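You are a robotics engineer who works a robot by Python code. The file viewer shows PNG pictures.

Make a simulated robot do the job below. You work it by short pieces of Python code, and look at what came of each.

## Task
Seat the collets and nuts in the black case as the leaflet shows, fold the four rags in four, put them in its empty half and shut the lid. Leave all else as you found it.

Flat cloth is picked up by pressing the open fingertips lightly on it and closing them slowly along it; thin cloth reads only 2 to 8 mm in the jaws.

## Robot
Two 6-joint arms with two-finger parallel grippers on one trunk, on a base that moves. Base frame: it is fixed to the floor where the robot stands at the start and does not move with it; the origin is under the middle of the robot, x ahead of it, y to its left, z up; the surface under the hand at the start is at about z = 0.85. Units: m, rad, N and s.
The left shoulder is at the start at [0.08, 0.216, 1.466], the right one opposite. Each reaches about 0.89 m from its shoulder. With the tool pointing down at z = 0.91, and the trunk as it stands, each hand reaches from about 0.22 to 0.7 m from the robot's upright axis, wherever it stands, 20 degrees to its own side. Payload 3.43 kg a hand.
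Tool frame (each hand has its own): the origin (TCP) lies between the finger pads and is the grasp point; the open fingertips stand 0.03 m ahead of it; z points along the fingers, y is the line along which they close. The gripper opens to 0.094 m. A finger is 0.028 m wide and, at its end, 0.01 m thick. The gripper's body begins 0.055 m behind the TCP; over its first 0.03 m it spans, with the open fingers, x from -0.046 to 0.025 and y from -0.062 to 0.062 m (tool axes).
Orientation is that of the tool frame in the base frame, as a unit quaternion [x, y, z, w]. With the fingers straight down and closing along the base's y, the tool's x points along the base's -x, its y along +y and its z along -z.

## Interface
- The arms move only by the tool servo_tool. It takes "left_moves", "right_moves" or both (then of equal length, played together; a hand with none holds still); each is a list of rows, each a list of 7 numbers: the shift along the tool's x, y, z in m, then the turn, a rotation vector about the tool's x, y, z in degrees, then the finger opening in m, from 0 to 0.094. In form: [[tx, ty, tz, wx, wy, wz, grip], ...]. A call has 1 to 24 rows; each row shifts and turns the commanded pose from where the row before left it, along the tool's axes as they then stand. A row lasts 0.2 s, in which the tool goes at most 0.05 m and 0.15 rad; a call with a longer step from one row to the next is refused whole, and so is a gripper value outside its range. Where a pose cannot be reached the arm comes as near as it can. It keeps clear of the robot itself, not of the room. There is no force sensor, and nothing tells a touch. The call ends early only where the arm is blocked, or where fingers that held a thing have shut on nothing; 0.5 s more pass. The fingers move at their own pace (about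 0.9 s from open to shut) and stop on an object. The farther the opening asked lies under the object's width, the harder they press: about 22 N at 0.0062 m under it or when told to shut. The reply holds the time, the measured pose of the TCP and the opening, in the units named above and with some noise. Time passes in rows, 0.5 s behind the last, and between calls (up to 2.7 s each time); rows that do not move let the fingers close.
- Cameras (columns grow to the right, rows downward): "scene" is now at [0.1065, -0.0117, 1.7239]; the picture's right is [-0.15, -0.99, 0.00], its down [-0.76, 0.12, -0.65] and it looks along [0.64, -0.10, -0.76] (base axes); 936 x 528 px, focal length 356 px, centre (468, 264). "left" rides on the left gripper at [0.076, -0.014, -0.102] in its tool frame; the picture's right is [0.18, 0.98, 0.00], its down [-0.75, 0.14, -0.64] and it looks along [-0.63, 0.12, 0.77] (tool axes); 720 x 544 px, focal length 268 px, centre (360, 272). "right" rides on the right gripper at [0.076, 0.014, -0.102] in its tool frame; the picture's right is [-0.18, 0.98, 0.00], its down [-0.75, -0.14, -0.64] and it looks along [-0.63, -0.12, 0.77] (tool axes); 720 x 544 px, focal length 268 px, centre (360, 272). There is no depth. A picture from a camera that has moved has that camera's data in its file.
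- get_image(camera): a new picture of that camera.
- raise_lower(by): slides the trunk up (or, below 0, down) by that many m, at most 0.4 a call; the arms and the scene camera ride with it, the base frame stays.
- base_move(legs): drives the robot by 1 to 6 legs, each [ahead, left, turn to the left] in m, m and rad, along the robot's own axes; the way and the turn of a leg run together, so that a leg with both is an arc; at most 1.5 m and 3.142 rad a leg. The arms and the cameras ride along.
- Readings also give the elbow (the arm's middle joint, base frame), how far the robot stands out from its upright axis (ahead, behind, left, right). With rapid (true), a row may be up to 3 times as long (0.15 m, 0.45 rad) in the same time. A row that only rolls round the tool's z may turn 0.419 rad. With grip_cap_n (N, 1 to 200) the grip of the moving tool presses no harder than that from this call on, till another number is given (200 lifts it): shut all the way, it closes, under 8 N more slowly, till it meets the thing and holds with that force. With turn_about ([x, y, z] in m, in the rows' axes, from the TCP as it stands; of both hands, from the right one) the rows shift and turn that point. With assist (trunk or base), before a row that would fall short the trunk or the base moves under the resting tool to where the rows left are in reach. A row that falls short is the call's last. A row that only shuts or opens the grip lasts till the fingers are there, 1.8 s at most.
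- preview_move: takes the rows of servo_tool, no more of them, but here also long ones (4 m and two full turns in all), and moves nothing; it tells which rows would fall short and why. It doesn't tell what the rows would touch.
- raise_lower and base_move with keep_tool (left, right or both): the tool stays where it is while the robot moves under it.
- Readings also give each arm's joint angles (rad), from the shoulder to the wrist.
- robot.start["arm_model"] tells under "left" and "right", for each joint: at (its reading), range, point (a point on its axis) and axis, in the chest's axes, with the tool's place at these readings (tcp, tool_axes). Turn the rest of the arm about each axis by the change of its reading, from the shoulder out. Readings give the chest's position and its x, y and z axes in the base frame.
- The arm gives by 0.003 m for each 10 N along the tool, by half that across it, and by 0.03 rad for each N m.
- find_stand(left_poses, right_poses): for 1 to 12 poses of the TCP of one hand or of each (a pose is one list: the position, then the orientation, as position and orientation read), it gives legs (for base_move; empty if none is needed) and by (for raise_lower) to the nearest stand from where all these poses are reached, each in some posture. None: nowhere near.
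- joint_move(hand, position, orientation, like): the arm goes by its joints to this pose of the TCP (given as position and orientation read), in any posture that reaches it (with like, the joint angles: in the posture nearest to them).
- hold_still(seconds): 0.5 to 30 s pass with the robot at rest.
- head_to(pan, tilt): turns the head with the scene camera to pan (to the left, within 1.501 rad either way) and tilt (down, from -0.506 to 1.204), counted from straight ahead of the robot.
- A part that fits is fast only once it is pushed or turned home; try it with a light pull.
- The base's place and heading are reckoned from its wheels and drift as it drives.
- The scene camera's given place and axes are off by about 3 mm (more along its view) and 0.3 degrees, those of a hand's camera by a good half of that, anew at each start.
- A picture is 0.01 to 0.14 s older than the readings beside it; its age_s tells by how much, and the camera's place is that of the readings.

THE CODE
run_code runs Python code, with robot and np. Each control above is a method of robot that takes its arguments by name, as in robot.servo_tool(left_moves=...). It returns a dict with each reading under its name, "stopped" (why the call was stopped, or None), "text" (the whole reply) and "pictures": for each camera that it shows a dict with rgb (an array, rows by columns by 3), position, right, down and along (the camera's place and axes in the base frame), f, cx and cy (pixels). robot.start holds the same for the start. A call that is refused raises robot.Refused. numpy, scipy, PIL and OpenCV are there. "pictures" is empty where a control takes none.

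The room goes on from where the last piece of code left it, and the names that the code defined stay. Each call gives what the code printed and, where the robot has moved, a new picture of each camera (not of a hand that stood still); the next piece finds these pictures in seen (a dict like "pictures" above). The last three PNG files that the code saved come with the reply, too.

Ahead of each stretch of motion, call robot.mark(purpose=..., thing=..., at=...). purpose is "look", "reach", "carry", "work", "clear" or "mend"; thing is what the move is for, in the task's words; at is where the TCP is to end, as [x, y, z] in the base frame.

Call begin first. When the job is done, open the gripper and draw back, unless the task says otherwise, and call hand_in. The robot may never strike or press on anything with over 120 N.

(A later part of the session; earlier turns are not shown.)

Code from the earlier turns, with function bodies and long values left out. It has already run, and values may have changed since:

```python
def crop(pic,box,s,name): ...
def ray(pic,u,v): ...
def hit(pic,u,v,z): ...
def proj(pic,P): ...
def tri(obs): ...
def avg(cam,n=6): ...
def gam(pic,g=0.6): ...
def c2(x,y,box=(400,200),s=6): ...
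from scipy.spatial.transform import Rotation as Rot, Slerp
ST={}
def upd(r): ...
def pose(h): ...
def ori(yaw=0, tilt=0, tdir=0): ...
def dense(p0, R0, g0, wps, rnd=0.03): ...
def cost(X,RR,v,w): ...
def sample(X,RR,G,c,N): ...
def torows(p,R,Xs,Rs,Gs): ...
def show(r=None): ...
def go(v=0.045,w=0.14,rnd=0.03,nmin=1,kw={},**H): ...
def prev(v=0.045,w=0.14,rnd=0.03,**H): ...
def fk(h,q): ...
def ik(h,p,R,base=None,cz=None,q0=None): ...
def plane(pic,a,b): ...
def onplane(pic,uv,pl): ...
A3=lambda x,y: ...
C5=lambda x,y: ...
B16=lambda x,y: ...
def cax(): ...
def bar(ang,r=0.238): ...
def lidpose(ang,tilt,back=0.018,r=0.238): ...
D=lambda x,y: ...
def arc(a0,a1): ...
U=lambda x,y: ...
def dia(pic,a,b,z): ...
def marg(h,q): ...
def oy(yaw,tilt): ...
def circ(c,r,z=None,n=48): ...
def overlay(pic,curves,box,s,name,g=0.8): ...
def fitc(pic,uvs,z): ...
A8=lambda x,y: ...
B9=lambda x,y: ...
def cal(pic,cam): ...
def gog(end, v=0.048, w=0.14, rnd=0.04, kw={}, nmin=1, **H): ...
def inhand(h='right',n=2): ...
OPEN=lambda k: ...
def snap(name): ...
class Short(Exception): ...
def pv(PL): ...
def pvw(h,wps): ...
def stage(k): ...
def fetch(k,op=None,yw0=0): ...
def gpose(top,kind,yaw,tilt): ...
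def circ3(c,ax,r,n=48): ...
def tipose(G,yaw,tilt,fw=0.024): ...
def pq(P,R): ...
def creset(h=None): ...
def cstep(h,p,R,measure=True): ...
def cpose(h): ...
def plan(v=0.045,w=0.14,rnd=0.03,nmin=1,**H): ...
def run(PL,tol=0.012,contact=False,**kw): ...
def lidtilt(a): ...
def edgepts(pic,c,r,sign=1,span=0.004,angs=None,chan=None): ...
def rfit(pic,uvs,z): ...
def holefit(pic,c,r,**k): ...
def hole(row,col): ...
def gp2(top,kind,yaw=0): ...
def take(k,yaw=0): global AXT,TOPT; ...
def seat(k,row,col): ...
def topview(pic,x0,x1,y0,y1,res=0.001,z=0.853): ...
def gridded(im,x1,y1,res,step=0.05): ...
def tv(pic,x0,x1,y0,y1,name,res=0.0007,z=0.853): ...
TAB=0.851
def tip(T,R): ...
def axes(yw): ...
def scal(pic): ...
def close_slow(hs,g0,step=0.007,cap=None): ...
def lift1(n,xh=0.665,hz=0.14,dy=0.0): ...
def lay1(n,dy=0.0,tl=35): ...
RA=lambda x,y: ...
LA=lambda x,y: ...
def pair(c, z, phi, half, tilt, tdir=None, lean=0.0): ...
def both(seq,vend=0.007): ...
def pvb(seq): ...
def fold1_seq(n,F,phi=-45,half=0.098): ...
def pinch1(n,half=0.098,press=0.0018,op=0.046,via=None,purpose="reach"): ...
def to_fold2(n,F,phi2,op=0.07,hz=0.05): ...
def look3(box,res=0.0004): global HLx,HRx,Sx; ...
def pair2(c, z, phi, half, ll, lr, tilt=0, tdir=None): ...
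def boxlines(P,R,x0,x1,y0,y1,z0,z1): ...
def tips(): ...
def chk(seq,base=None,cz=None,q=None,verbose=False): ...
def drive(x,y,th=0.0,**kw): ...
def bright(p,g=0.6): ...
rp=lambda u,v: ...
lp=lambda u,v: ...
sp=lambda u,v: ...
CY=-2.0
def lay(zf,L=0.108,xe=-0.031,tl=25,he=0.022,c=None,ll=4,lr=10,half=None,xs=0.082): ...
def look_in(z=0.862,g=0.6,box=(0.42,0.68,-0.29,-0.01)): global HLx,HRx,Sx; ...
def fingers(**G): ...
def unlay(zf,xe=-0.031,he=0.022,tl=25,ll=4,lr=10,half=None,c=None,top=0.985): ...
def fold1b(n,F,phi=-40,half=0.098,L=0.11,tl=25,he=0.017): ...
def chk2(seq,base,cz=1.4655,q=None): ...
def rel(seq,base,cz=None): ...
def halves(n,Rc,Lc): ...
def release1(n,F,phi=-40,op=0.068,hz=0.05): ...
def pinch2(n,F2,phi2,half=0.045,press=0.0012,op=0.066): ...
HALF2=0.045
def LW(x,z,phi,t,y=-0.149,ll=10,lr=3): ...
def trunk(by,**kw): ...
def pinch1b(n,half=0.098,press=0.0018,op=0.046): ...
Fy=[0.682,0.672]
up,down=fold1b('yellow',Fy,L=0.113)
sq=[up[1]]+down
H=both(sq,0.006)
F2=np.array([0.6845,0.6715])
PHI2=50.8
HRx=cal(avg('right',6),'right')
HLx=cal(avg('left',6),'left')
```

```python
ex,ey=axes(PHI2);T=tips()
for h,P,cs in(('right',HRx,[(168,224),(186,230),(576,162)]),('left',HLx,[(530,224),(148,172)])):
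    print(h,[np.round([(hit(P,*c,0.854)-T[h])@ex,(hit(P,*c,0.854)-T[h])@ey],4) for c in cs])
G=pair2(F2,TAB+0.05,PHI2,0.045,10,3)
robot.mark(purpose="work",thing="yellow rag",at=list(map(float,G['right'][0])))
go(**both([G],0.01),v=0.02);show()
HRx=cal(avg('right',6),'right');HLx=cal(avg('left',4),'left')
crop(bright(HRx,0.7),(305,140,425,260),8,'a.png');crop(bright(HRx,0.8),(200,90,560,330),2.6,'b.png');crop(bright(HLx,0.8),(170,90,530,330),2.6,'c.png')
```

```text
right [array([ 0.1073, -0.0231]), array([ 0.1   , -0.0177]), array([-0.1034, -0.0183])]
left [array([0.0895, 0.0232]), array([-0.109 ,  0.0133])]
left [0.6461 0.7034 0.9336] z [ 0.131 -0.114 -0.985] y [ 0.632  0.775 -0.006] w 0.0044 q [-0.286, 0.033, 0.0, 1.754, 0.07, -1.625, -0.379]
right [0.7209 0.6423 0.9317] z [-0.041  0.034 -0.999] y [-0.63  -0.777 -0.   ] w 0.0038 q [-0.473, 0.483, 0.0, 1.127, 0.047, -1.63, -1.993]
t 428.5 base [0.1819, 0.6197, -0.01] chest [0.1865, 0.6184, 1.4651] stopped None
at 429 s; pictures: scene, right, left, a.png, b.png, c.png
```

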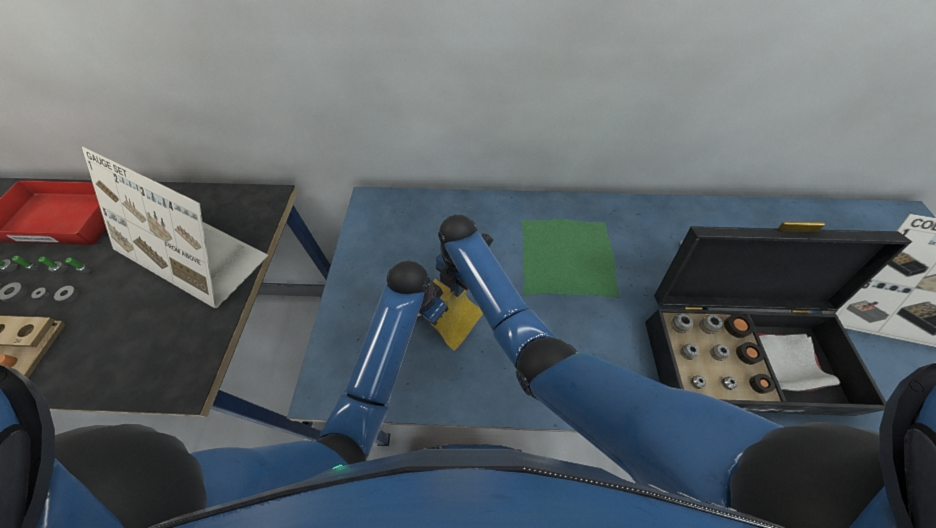

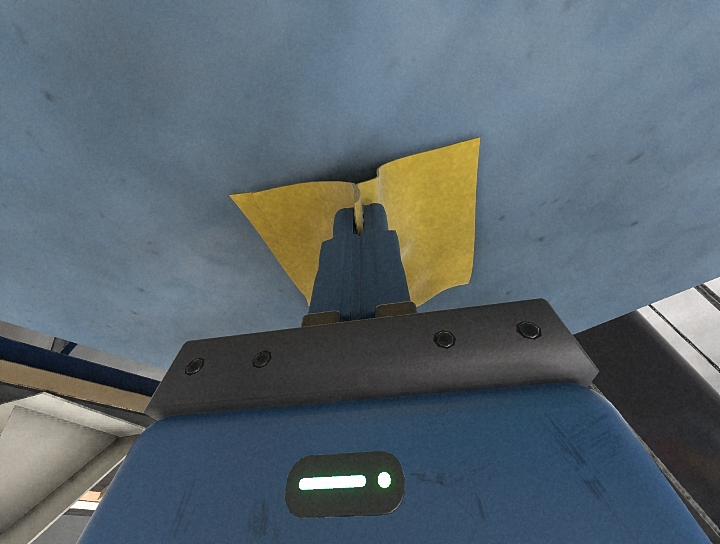

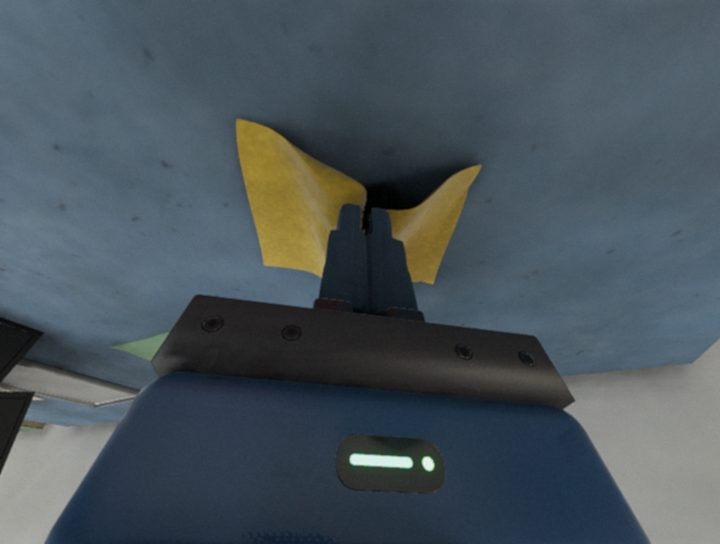

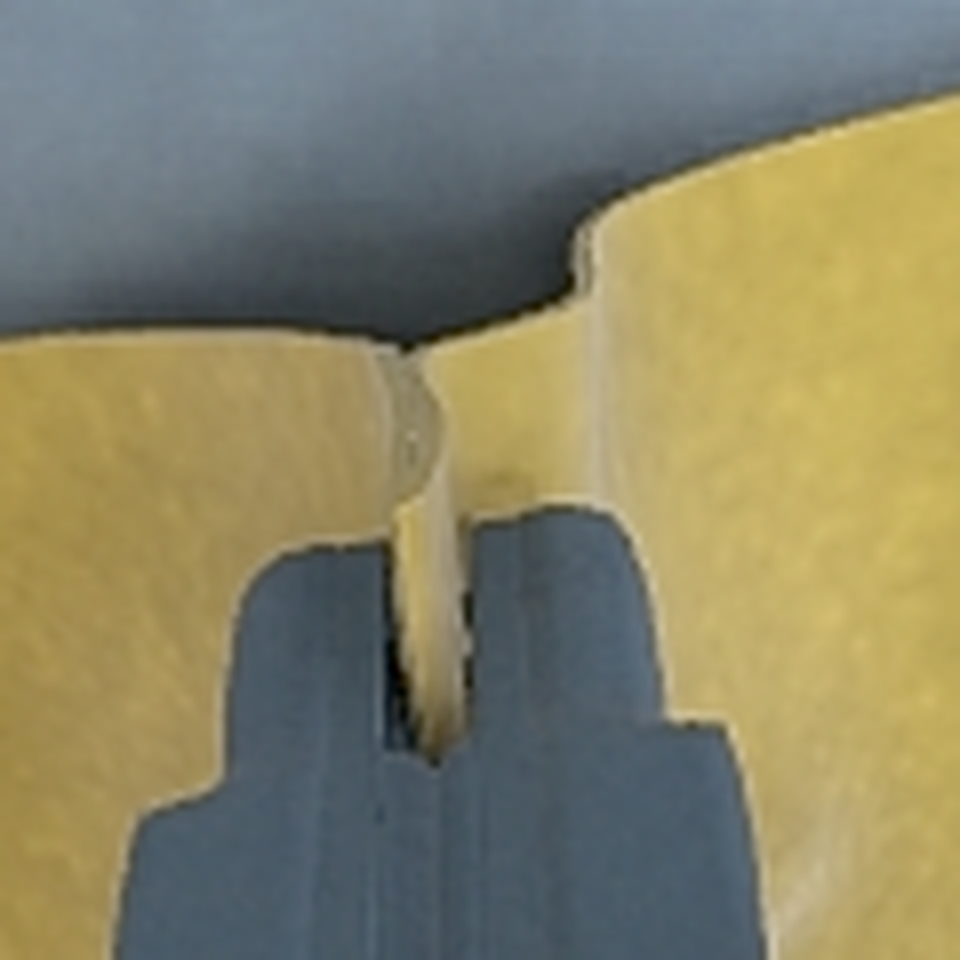

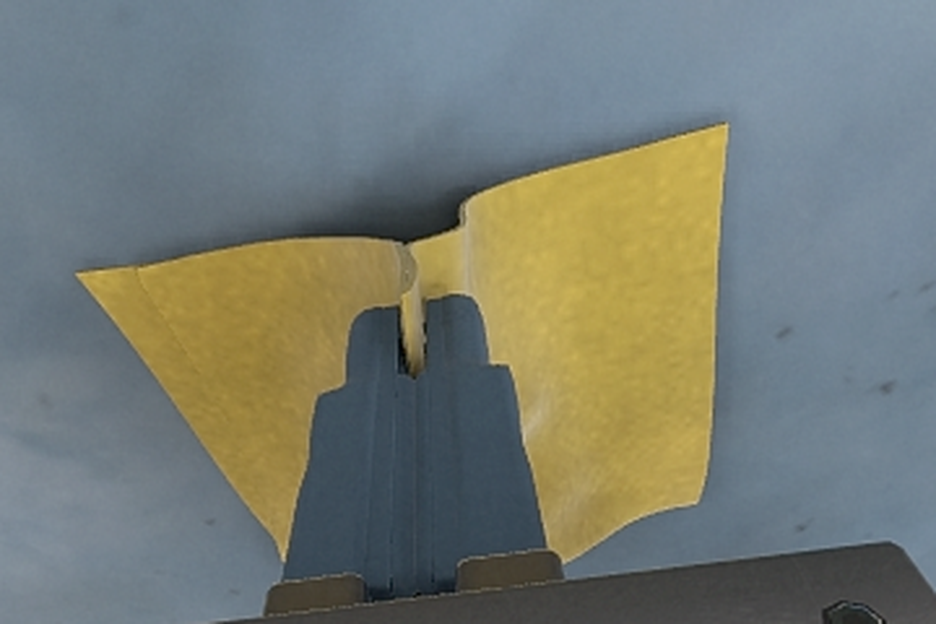

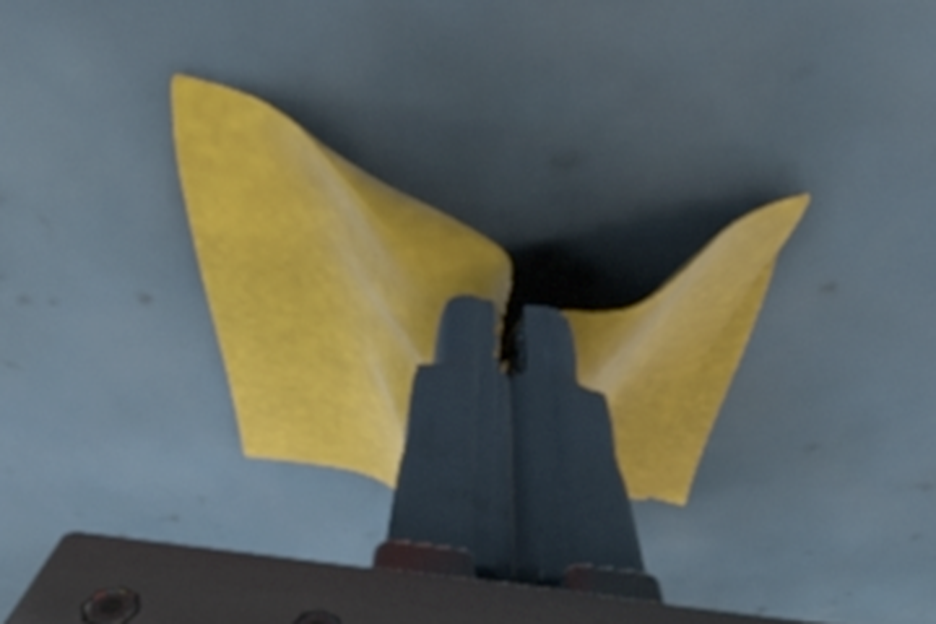

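```python
def drive2(pts):
    b=list(ST['robot x, y, heading']);legs=[]
    for x,y,th in pts:
        d=Rot.from_euler('z',-b[2]).apply([x-b[0],y-b[1],0]);legs.append([float(d[0]),float(d[1]),float(th-b[2])]);b=[x,y,th]
    r=upd(robot.base_move(legs=legs));creset();print('base',ST['robot x, y, heading'],r['stopped']);return r
lift=[pair2(F2,TAB+0.122,PHI2-3,HALF2,10,3,2,0),pair2([0.69,0.63],1.04,26,HALF2,10,3,17,10),pair2([0.692,0.475],1.10,CY-0.5,HALF2,10,3,29,CY)]
print(chk(lift)[0])
robot.mark(purpose="carry",thing="yellow rag",at=list(map(float,lift[-1]['right'][0])))
go(**both(lift,0.012),v=0.036,w=0.12);show()
if ST['right_gripper_width']>0.002 and ST['left_gripper_width']>0.002:
    robot.mark(purpose="carry",thing="yellow rag",at=[0.58,-0.195,1.127])
    drive2([(0.105,0.42,-0.005),(0.085,-0.008,0.0)]);show()
HRx=cal(avg('right',4),'right');HLx=cal(avg('left',4),'left');Sx=scal(avg('scene',4))
crop(bright(HRx,0.8),(290,100,490,320),4,'a.png');crop(bright(HLx,0.8),(240,100,440,320),4,'b.png')
tv(bright(HLx),0.38,0.70,-0.32,0.04,'c.png',res=0.0004,z=0.931)
```

```text
[[(np.float64(0.2), np.float64(0.0)), (np.float64(0.18), np.float64(0.0))], [(np.float64(0.2), np.float64(0.0)), (np.float64(0.15), np.float64(0.0))], [(np.float64(0.26), np.float64(0.0)), (np.float64(0.16), np.float64(0.0))]]
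left [0.6787 0.5255 1.1285] z [ 0.474 -0.192 -0.859] y [ 0.871 -0.043  0.49 ] w 0.0044 q [-0.7, 0.305, 0.0, 1.957, -0.166, -1.745, -1.03]
right [0.6751 0.4287 1.1269] z [ 0.487  0.035 -0.873] y [-0.873  0.041 -0.485] w 0.0037 q [-0.072, 0.07, 0.0, 2.292, 0.003, -1.852, -1.473]
t 431.5 base [0.1819, 0.6197, -0.01] chest [0.1859, 0.6178, 1.4651] stopped None
base [0.0887, -0.0231, -0.011] None
left [ 0.5809 -0.1131  1.1286] z [ 0.473 -0.192 -0.86 ] y [ 0.871 -0.04   0.489] w 0.0044 q [-0.698, 0.307, 0.0, 1.955, -0.166, -1.747, -1.026]
right [ 0.5766 -0.2103  1.1272] z [ 0.488  0.033 -0.872] y [-0.873  0.041 -0.486] w 0.0037 q [-0.072, 0.07, 0.0, 2.293, 0.003, -1.854, -1.475]
t 436.6 base [0.0887, -0.0231, -0.011] chest [0.0881, -0.0193, 1.4651] stopped None
at 437 s; pictures: scene, right, left, a.png, b.png, c.png
```

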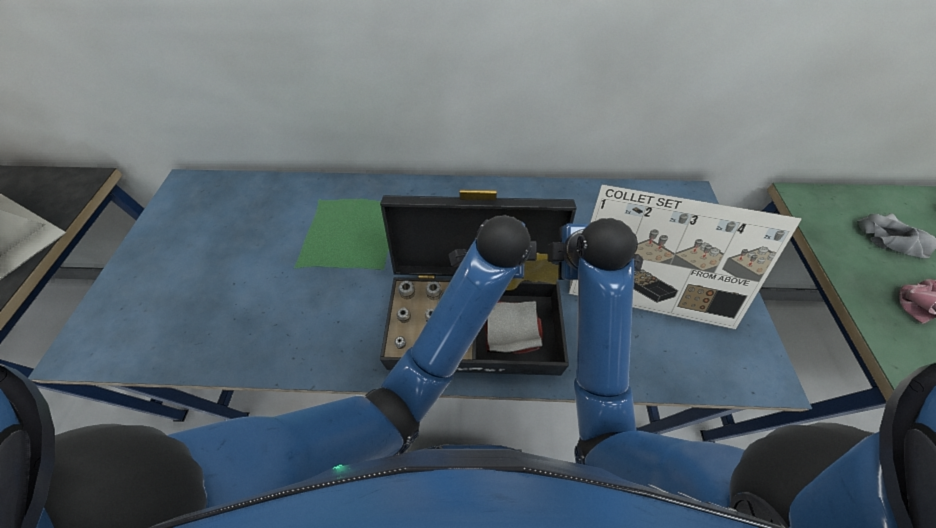

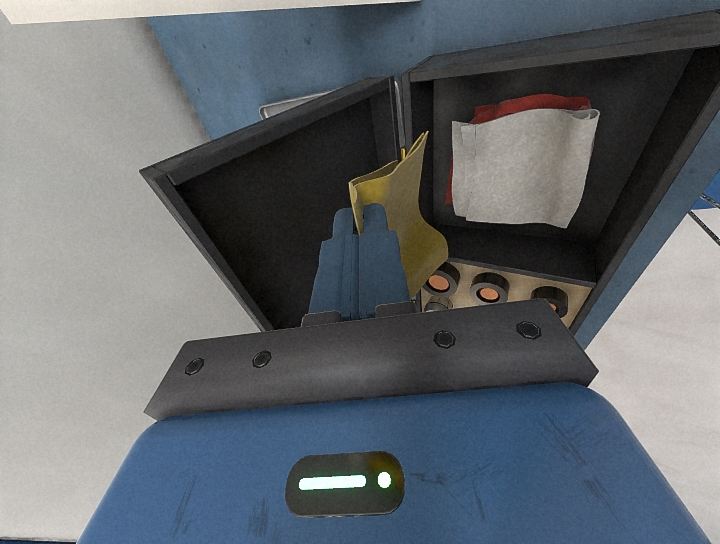

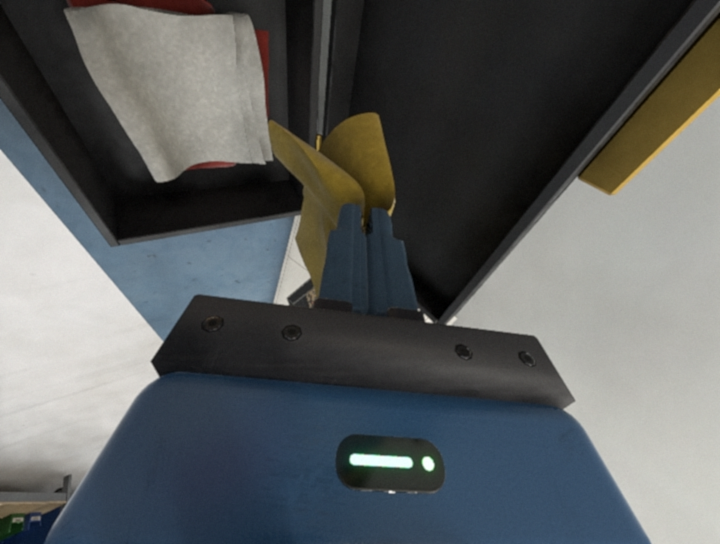

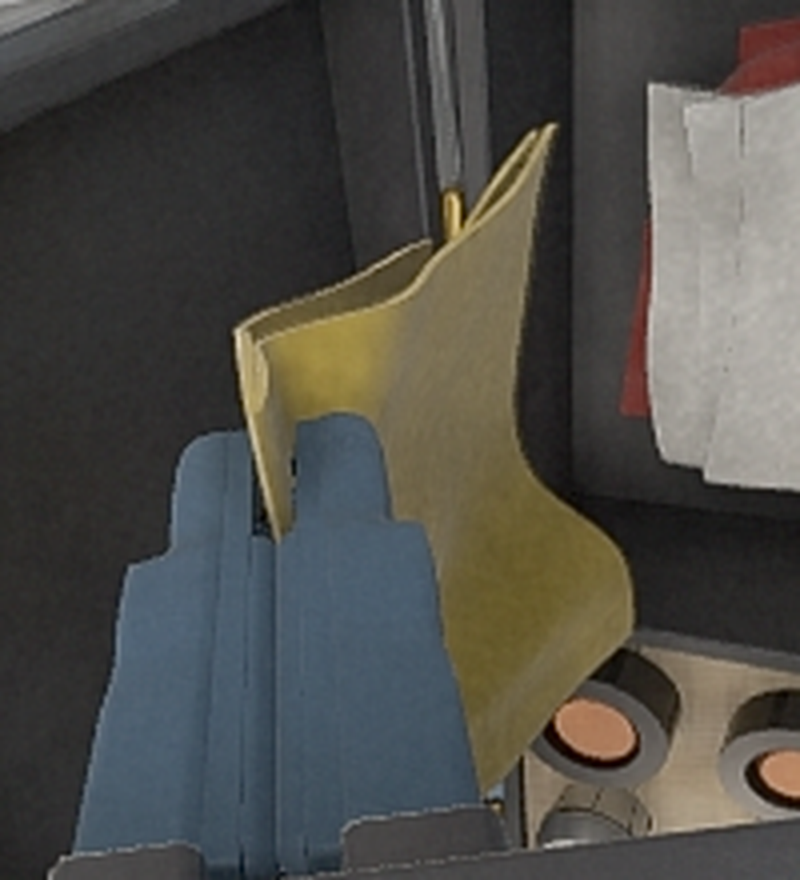

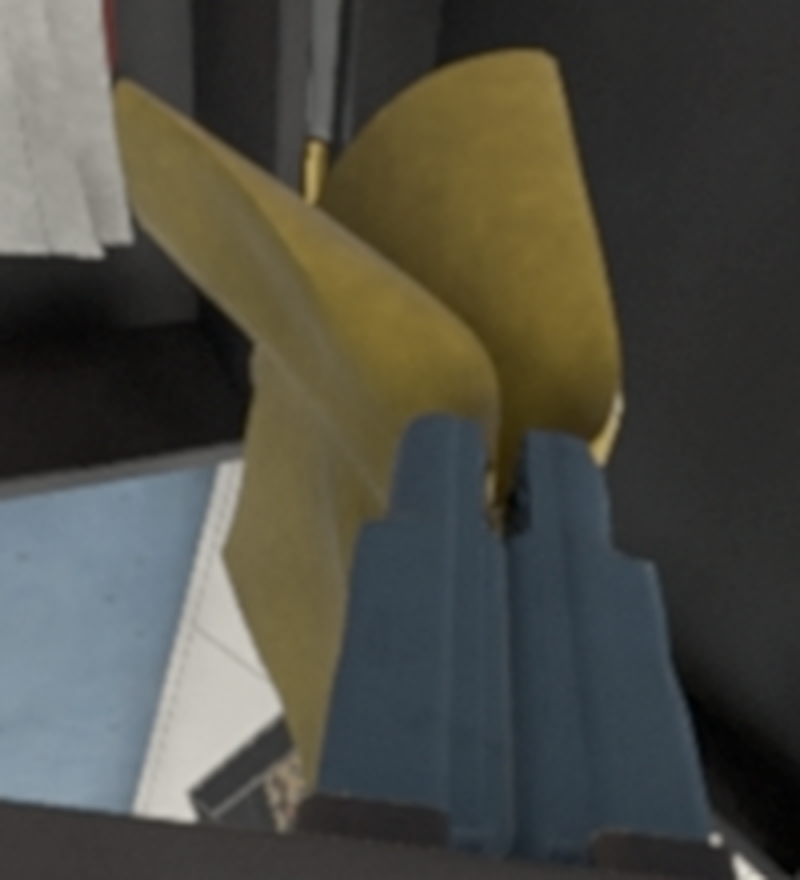

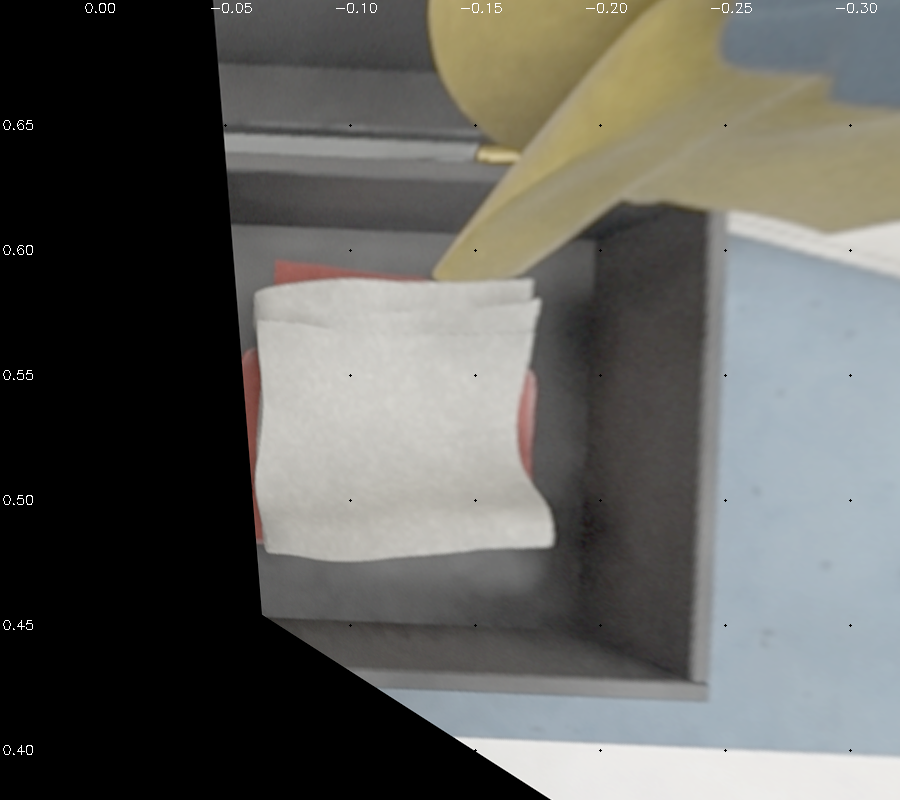

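```python
r=robot.get_image(camera='left');upd(r);creset()
HRx=cal(avg('right',4),'right');HLx=cal(avg('left',4),'left');Sx=scal(avg('scene',4))
print(tips())
print('near crease',tri([(HRx,rp(632,600)),(HLx,lp(120,85))]))
print('free corner',tri([(HRx,rp(555,125)),(HLx,lp(222,552))]))
print('white far right',tri([(HRx,(452,121)),(HLx,(273,160))]))
print('white near right',tri([(HRx,(599,112)),(HLx,(157,182))]))
print('white near left',tri([(HRx,(566,228)),(HLx,(67,9))]))
print('white far left',tri([(HRx,(457,215)),(HLx,(247,15))]))
box=(0.38,0.70,-0.32,0.04)
tv(bright(HRx),*box,'a.png',res=0.0004,z=0.931);tv(bright(HLx),*box,'b.png',res=0.0004,z=0.931)
```

```text
{'left': array([ 0.5951, -0.1189,  1.1028]), 'right': array([ 0.5912, -0.2093,  1.101 ])}
near crease (array([ 0.5767, -0.1091,  0.9886]), [array([0.2, 0. ]), array([0.3, 0. ])])
free corner (array([ 0.5884, -0.2262,  0.9938]), [array([ 0.2, -0. ]), array([0.1, 0. ])])
white far right (array([ 0.5996, -0.1998,  0.883 ]), [array([ 0.8, -0.1]), array([0.7, 0. ])])
white near right (array([ 0.4775, -0.2   ,  0.8981]), [array([1.1, 0. ]), array([ 0.8, -0.1])])
white near left (array([ 0.4725, -0.0749,  0.8824]), [array([-0.,  0.]), array([-0.1, -0. ])])
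white far left (array([ 0.5962, -0.0727,  0.8672]), [array([1.2, 0. ]), array([1.9, 0.3])])
at 437 s; pictures: a.png, b.png
```

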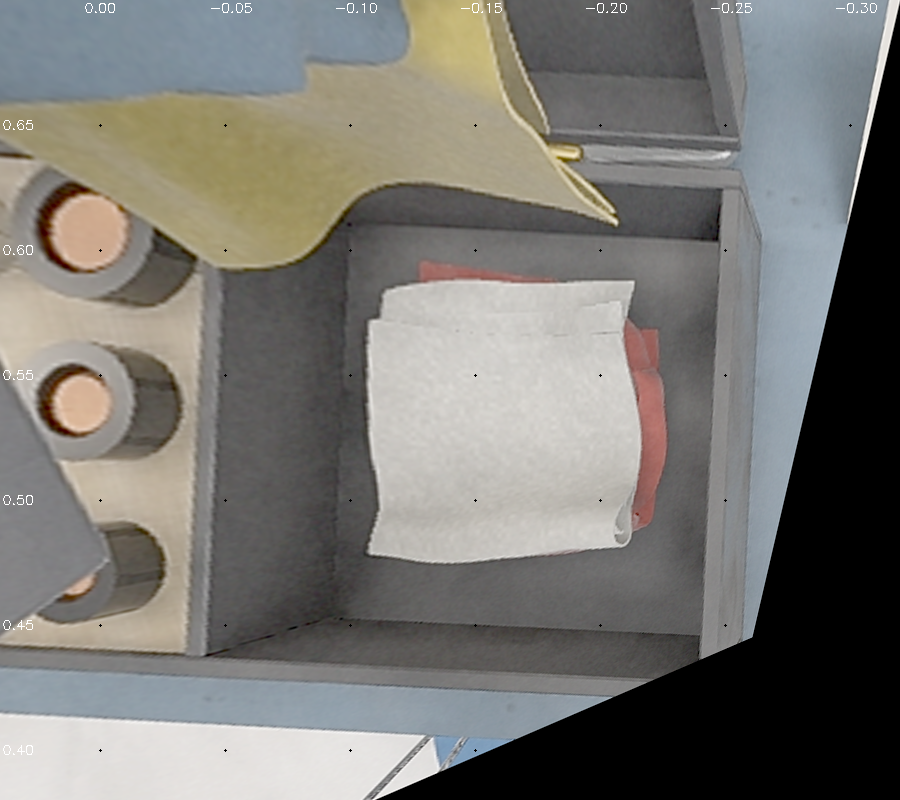

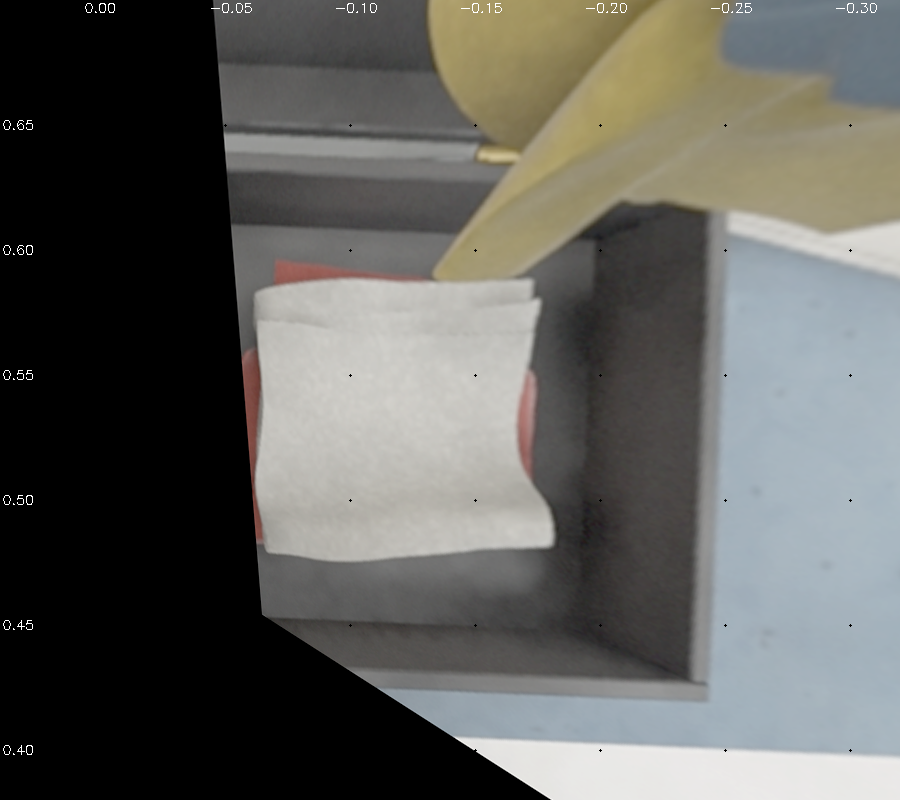

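```python
CY=-2.7;Y=-0.140
sq=[LW(0.592,1.035,-5,32,Y),LW(0.604,0.988,-11,35,Y),LW(0.577,0.977,-7,35,Y),LW(0.552,0.962,-4,34,Y),LW(0.521,0.937,-2.7,31,Y),LW(0.495,0.910,-2.7,28,Y)]
print(chk(sq)[0])
H=both(sq,0.006)
for h in H: H[h][1]=(*H[h][1][:2],None,0.010)
robot.mark(purpose="carry",thing="yellow rag",at=list(map(float,sq[-1]['right'][0])))
go(**H,v=0.024,rnd=0.008);show();look_in(z=0.882)
crop(bright(HRx,0.8),(200,120,440,320),4,'b.png');crop(bright(HLx,0.8),(280,140,520,330),4,'c.png')
```

```text
[[(np.float64(0.5), np.float64(0.0)), (np.float64(0.38), np.float64(0.0))], [(np.float64(0.73), np.float64(0.0)), (np.float64(0.51), np.float64(0.0))], [(np.float64(0.72), np.float64(0.0)), (np.float64(0.47), np.float64(0.0))], [(np.float64(0.71), np.float64(0.0)), (np.float64(0.45), np.float64(0.0))], [(np.float64(0.71), np.float64(0.0)), (np.float64(0.46), np.float64(0.0))], [(np.float64(0.74), np.float64(0.0)), (np.float64(0.49), np.float64(0.0))]]
left [ 0.4835 -0.0902  0.938 ] z [ 0.456 -0.193 -0.869] y [ 0.881 -0.042  0.472] w 0.0044 q [-0.829, -0.077, 0.0, 1.812, -0.222, -1.265, -0.806]
right [ 0.4777 -0.1872  0.9371] z [ 0.472  0.03  -0.881] y [-0.881  0.044 -0.471] w 0.0037 q [-0.213, -0.38, 0.0, 2.077, -0.07, -1.21, -1.323]
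t 439.9 base [0.0887, -0.0232, -0.011] chest [0.0882, -0.0209, 1.4651] stopped None
at 440 s; pictures: scene, right, left, a.png, b.png, c.png
```

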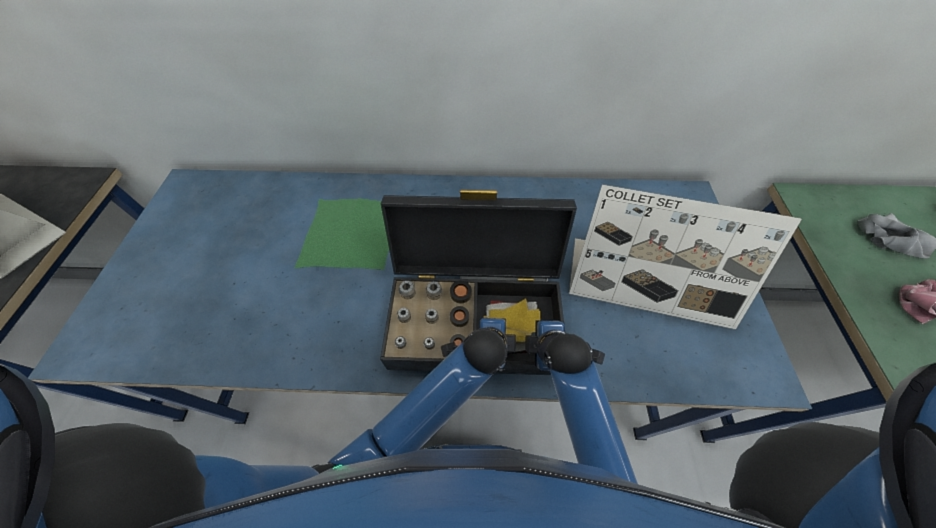

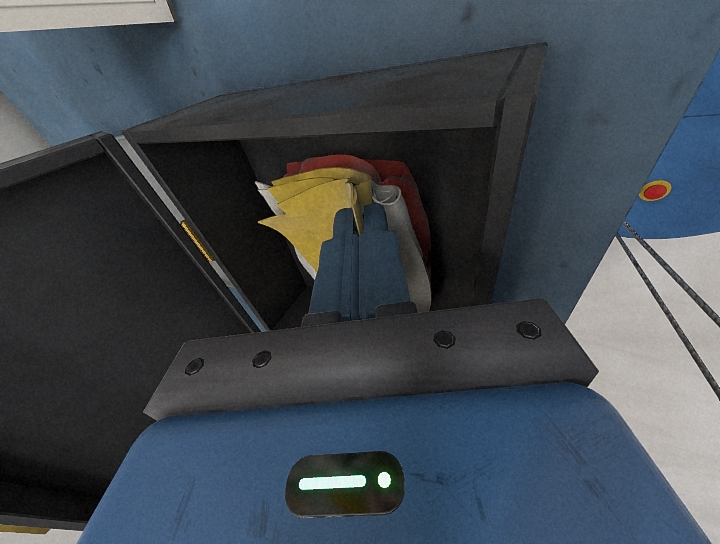

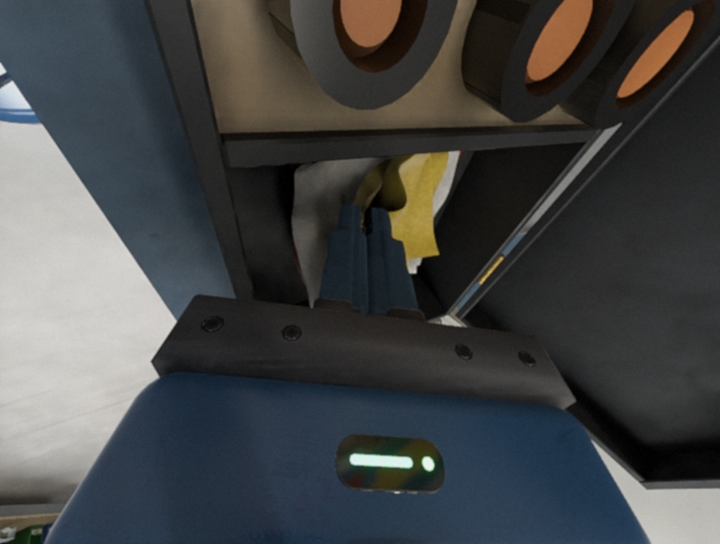

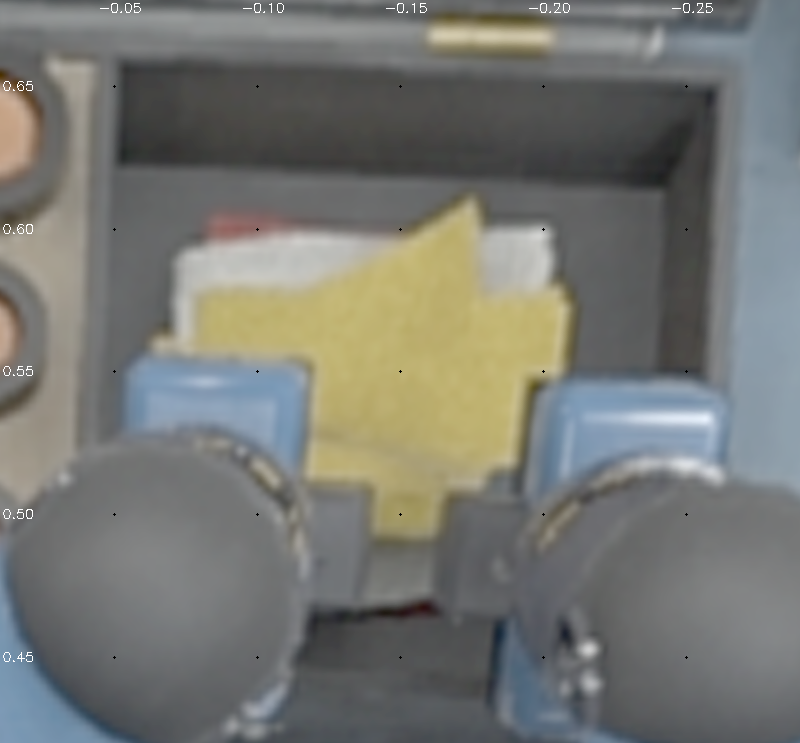

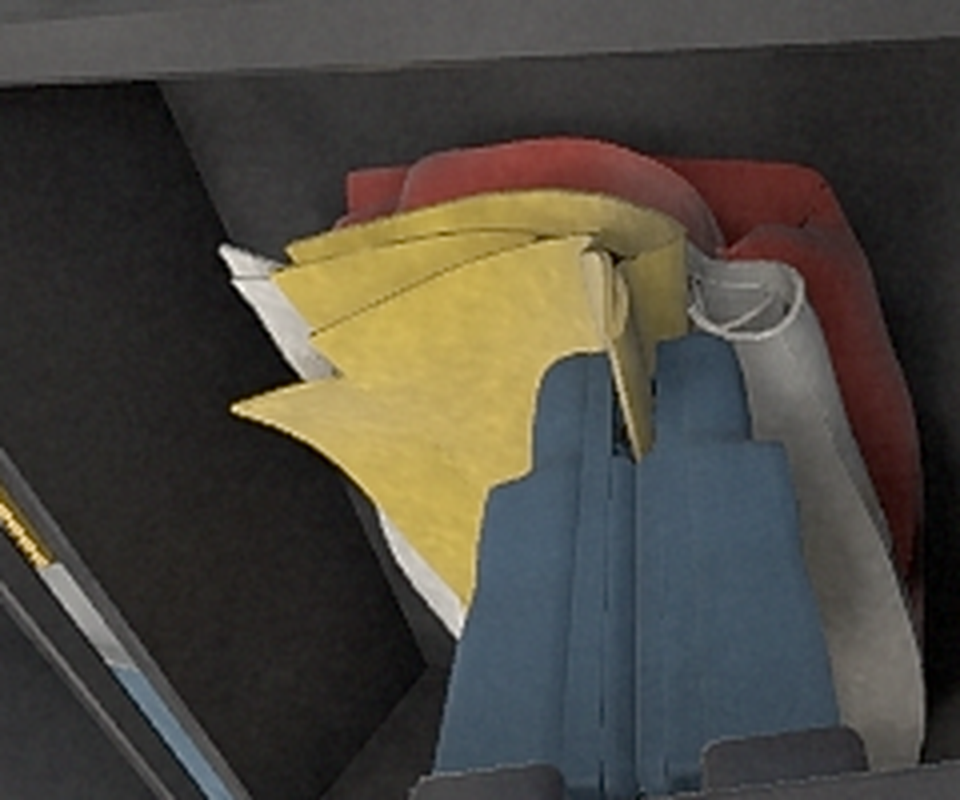

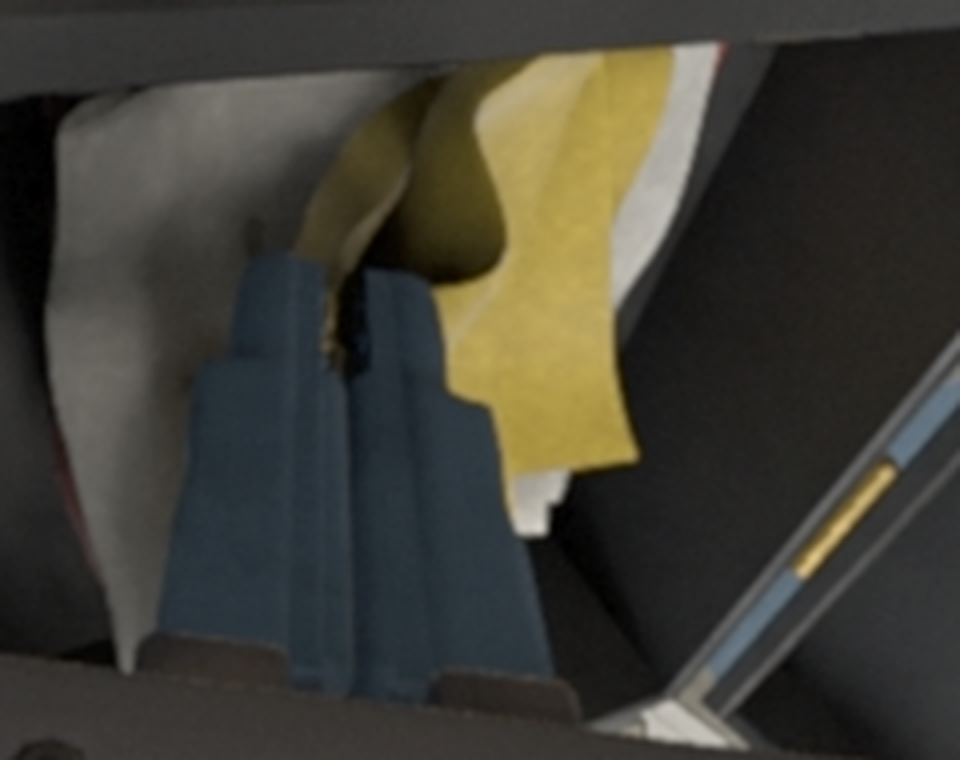

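```python
G=LW(0.484,0.907,-1,28,Y)
robot.mark(purpose="carry",thing="yellow rag",at=list(map(float,G['right'][0])))
gog({'left':0.02,'right':0.02},**both([G],0.006))
sq=[LW(0.470,0.927,-1,27,Y),pair2([0.468,Y],0.99,-2,0.067,7,4,20,-2)]
robot.mark(purpose="clear",thing="yellow rag",at=list(map(float,sq[-1]['right'][0])))
go(**both(sq,0.012),v=0.03,rnd=0.01);show();look_in(z=0.888)
```

```text
left [ 0.4608 -0.0687  1.0194] z [ 0.334 -0.133 -0.933] y [ 0.939 -0.034  0.341] w 0.0204 q [-0.803, -0.04, 0.0, 2.075, -0.152, -1.696, -0.86]
right [ 0.4557 -0.2084  1.0184] z [ 0.344  0.059 -0.937] y [-0.939  0.031 -0.343] w 0.0197 q [-0.087, -0.333, 0.0, 2.339, 0.033, -1.651, -1.464]
t 443.1 base [0.0887, -0.0232, -0.011] chest [0.0879, -0.021, 1.4651] stopped None
at 443 s; pictures: scene, right, left, a.png, b.png, c.png
```

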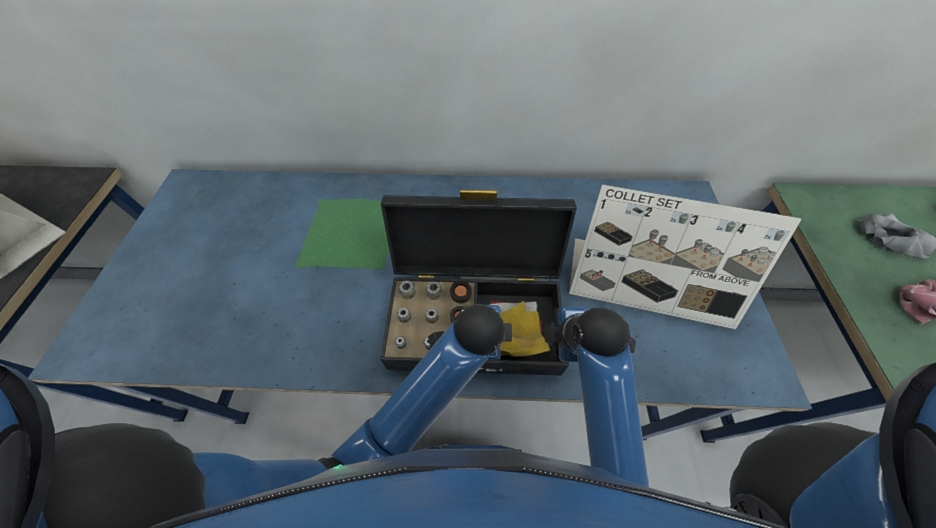

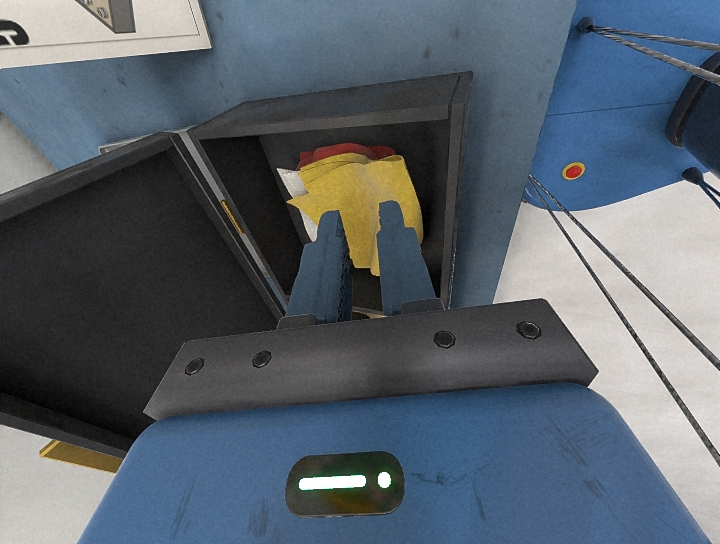

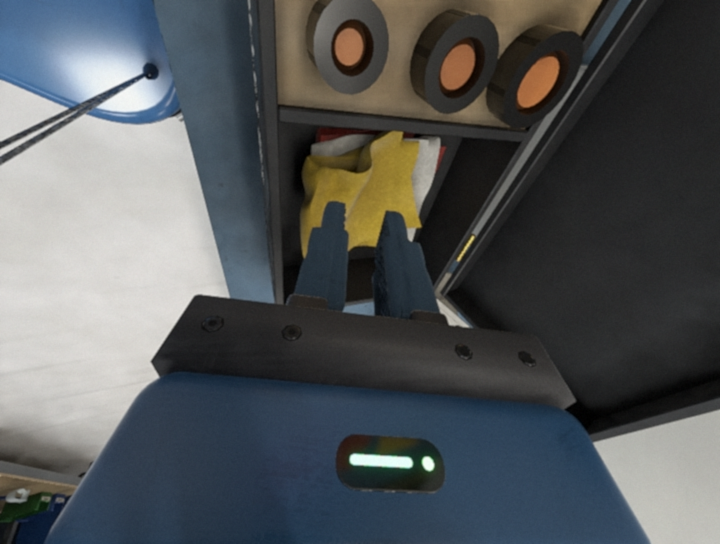

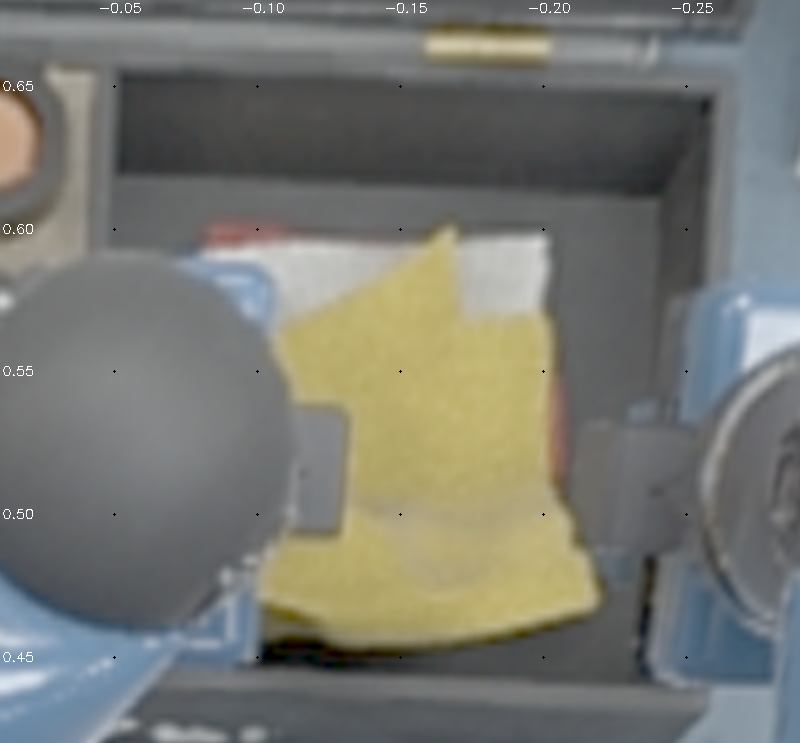

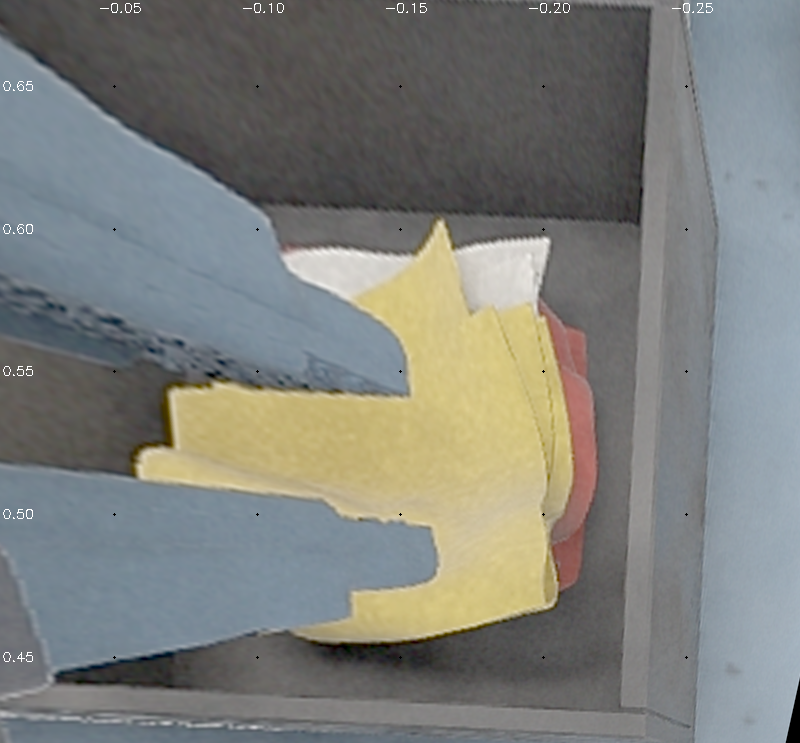

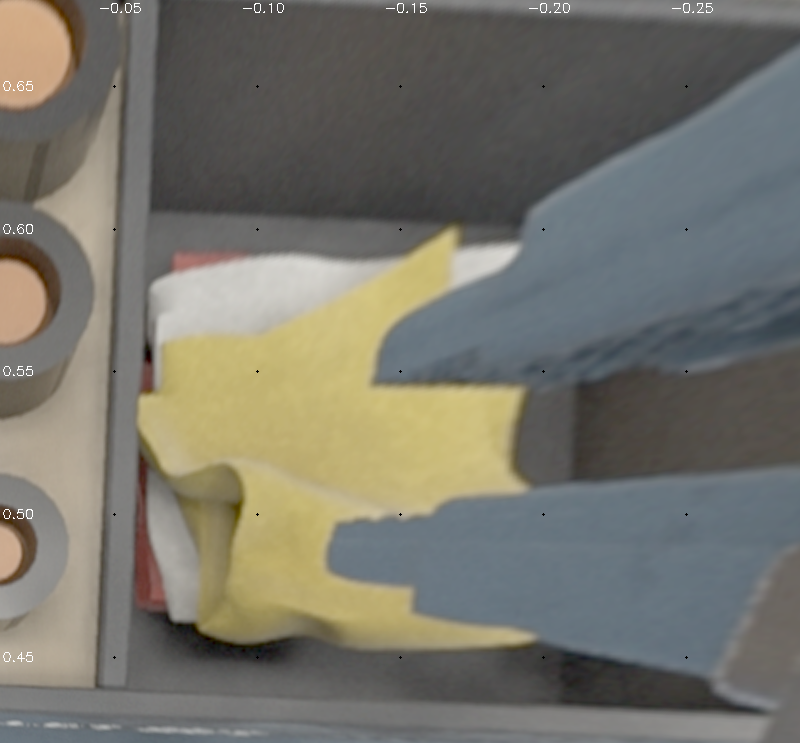

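```python
crop(bright(HRx,0.8),(270,130,450,300),5,'a.png');crop(bright(HLx,0.8),(280,110,460,280),5,'b.png');crop(bright(Sx,0.8),(470,280,580,380),8,'c.png')
```

```text
at 443 s; pictures: a.png, b.png, c.png
```

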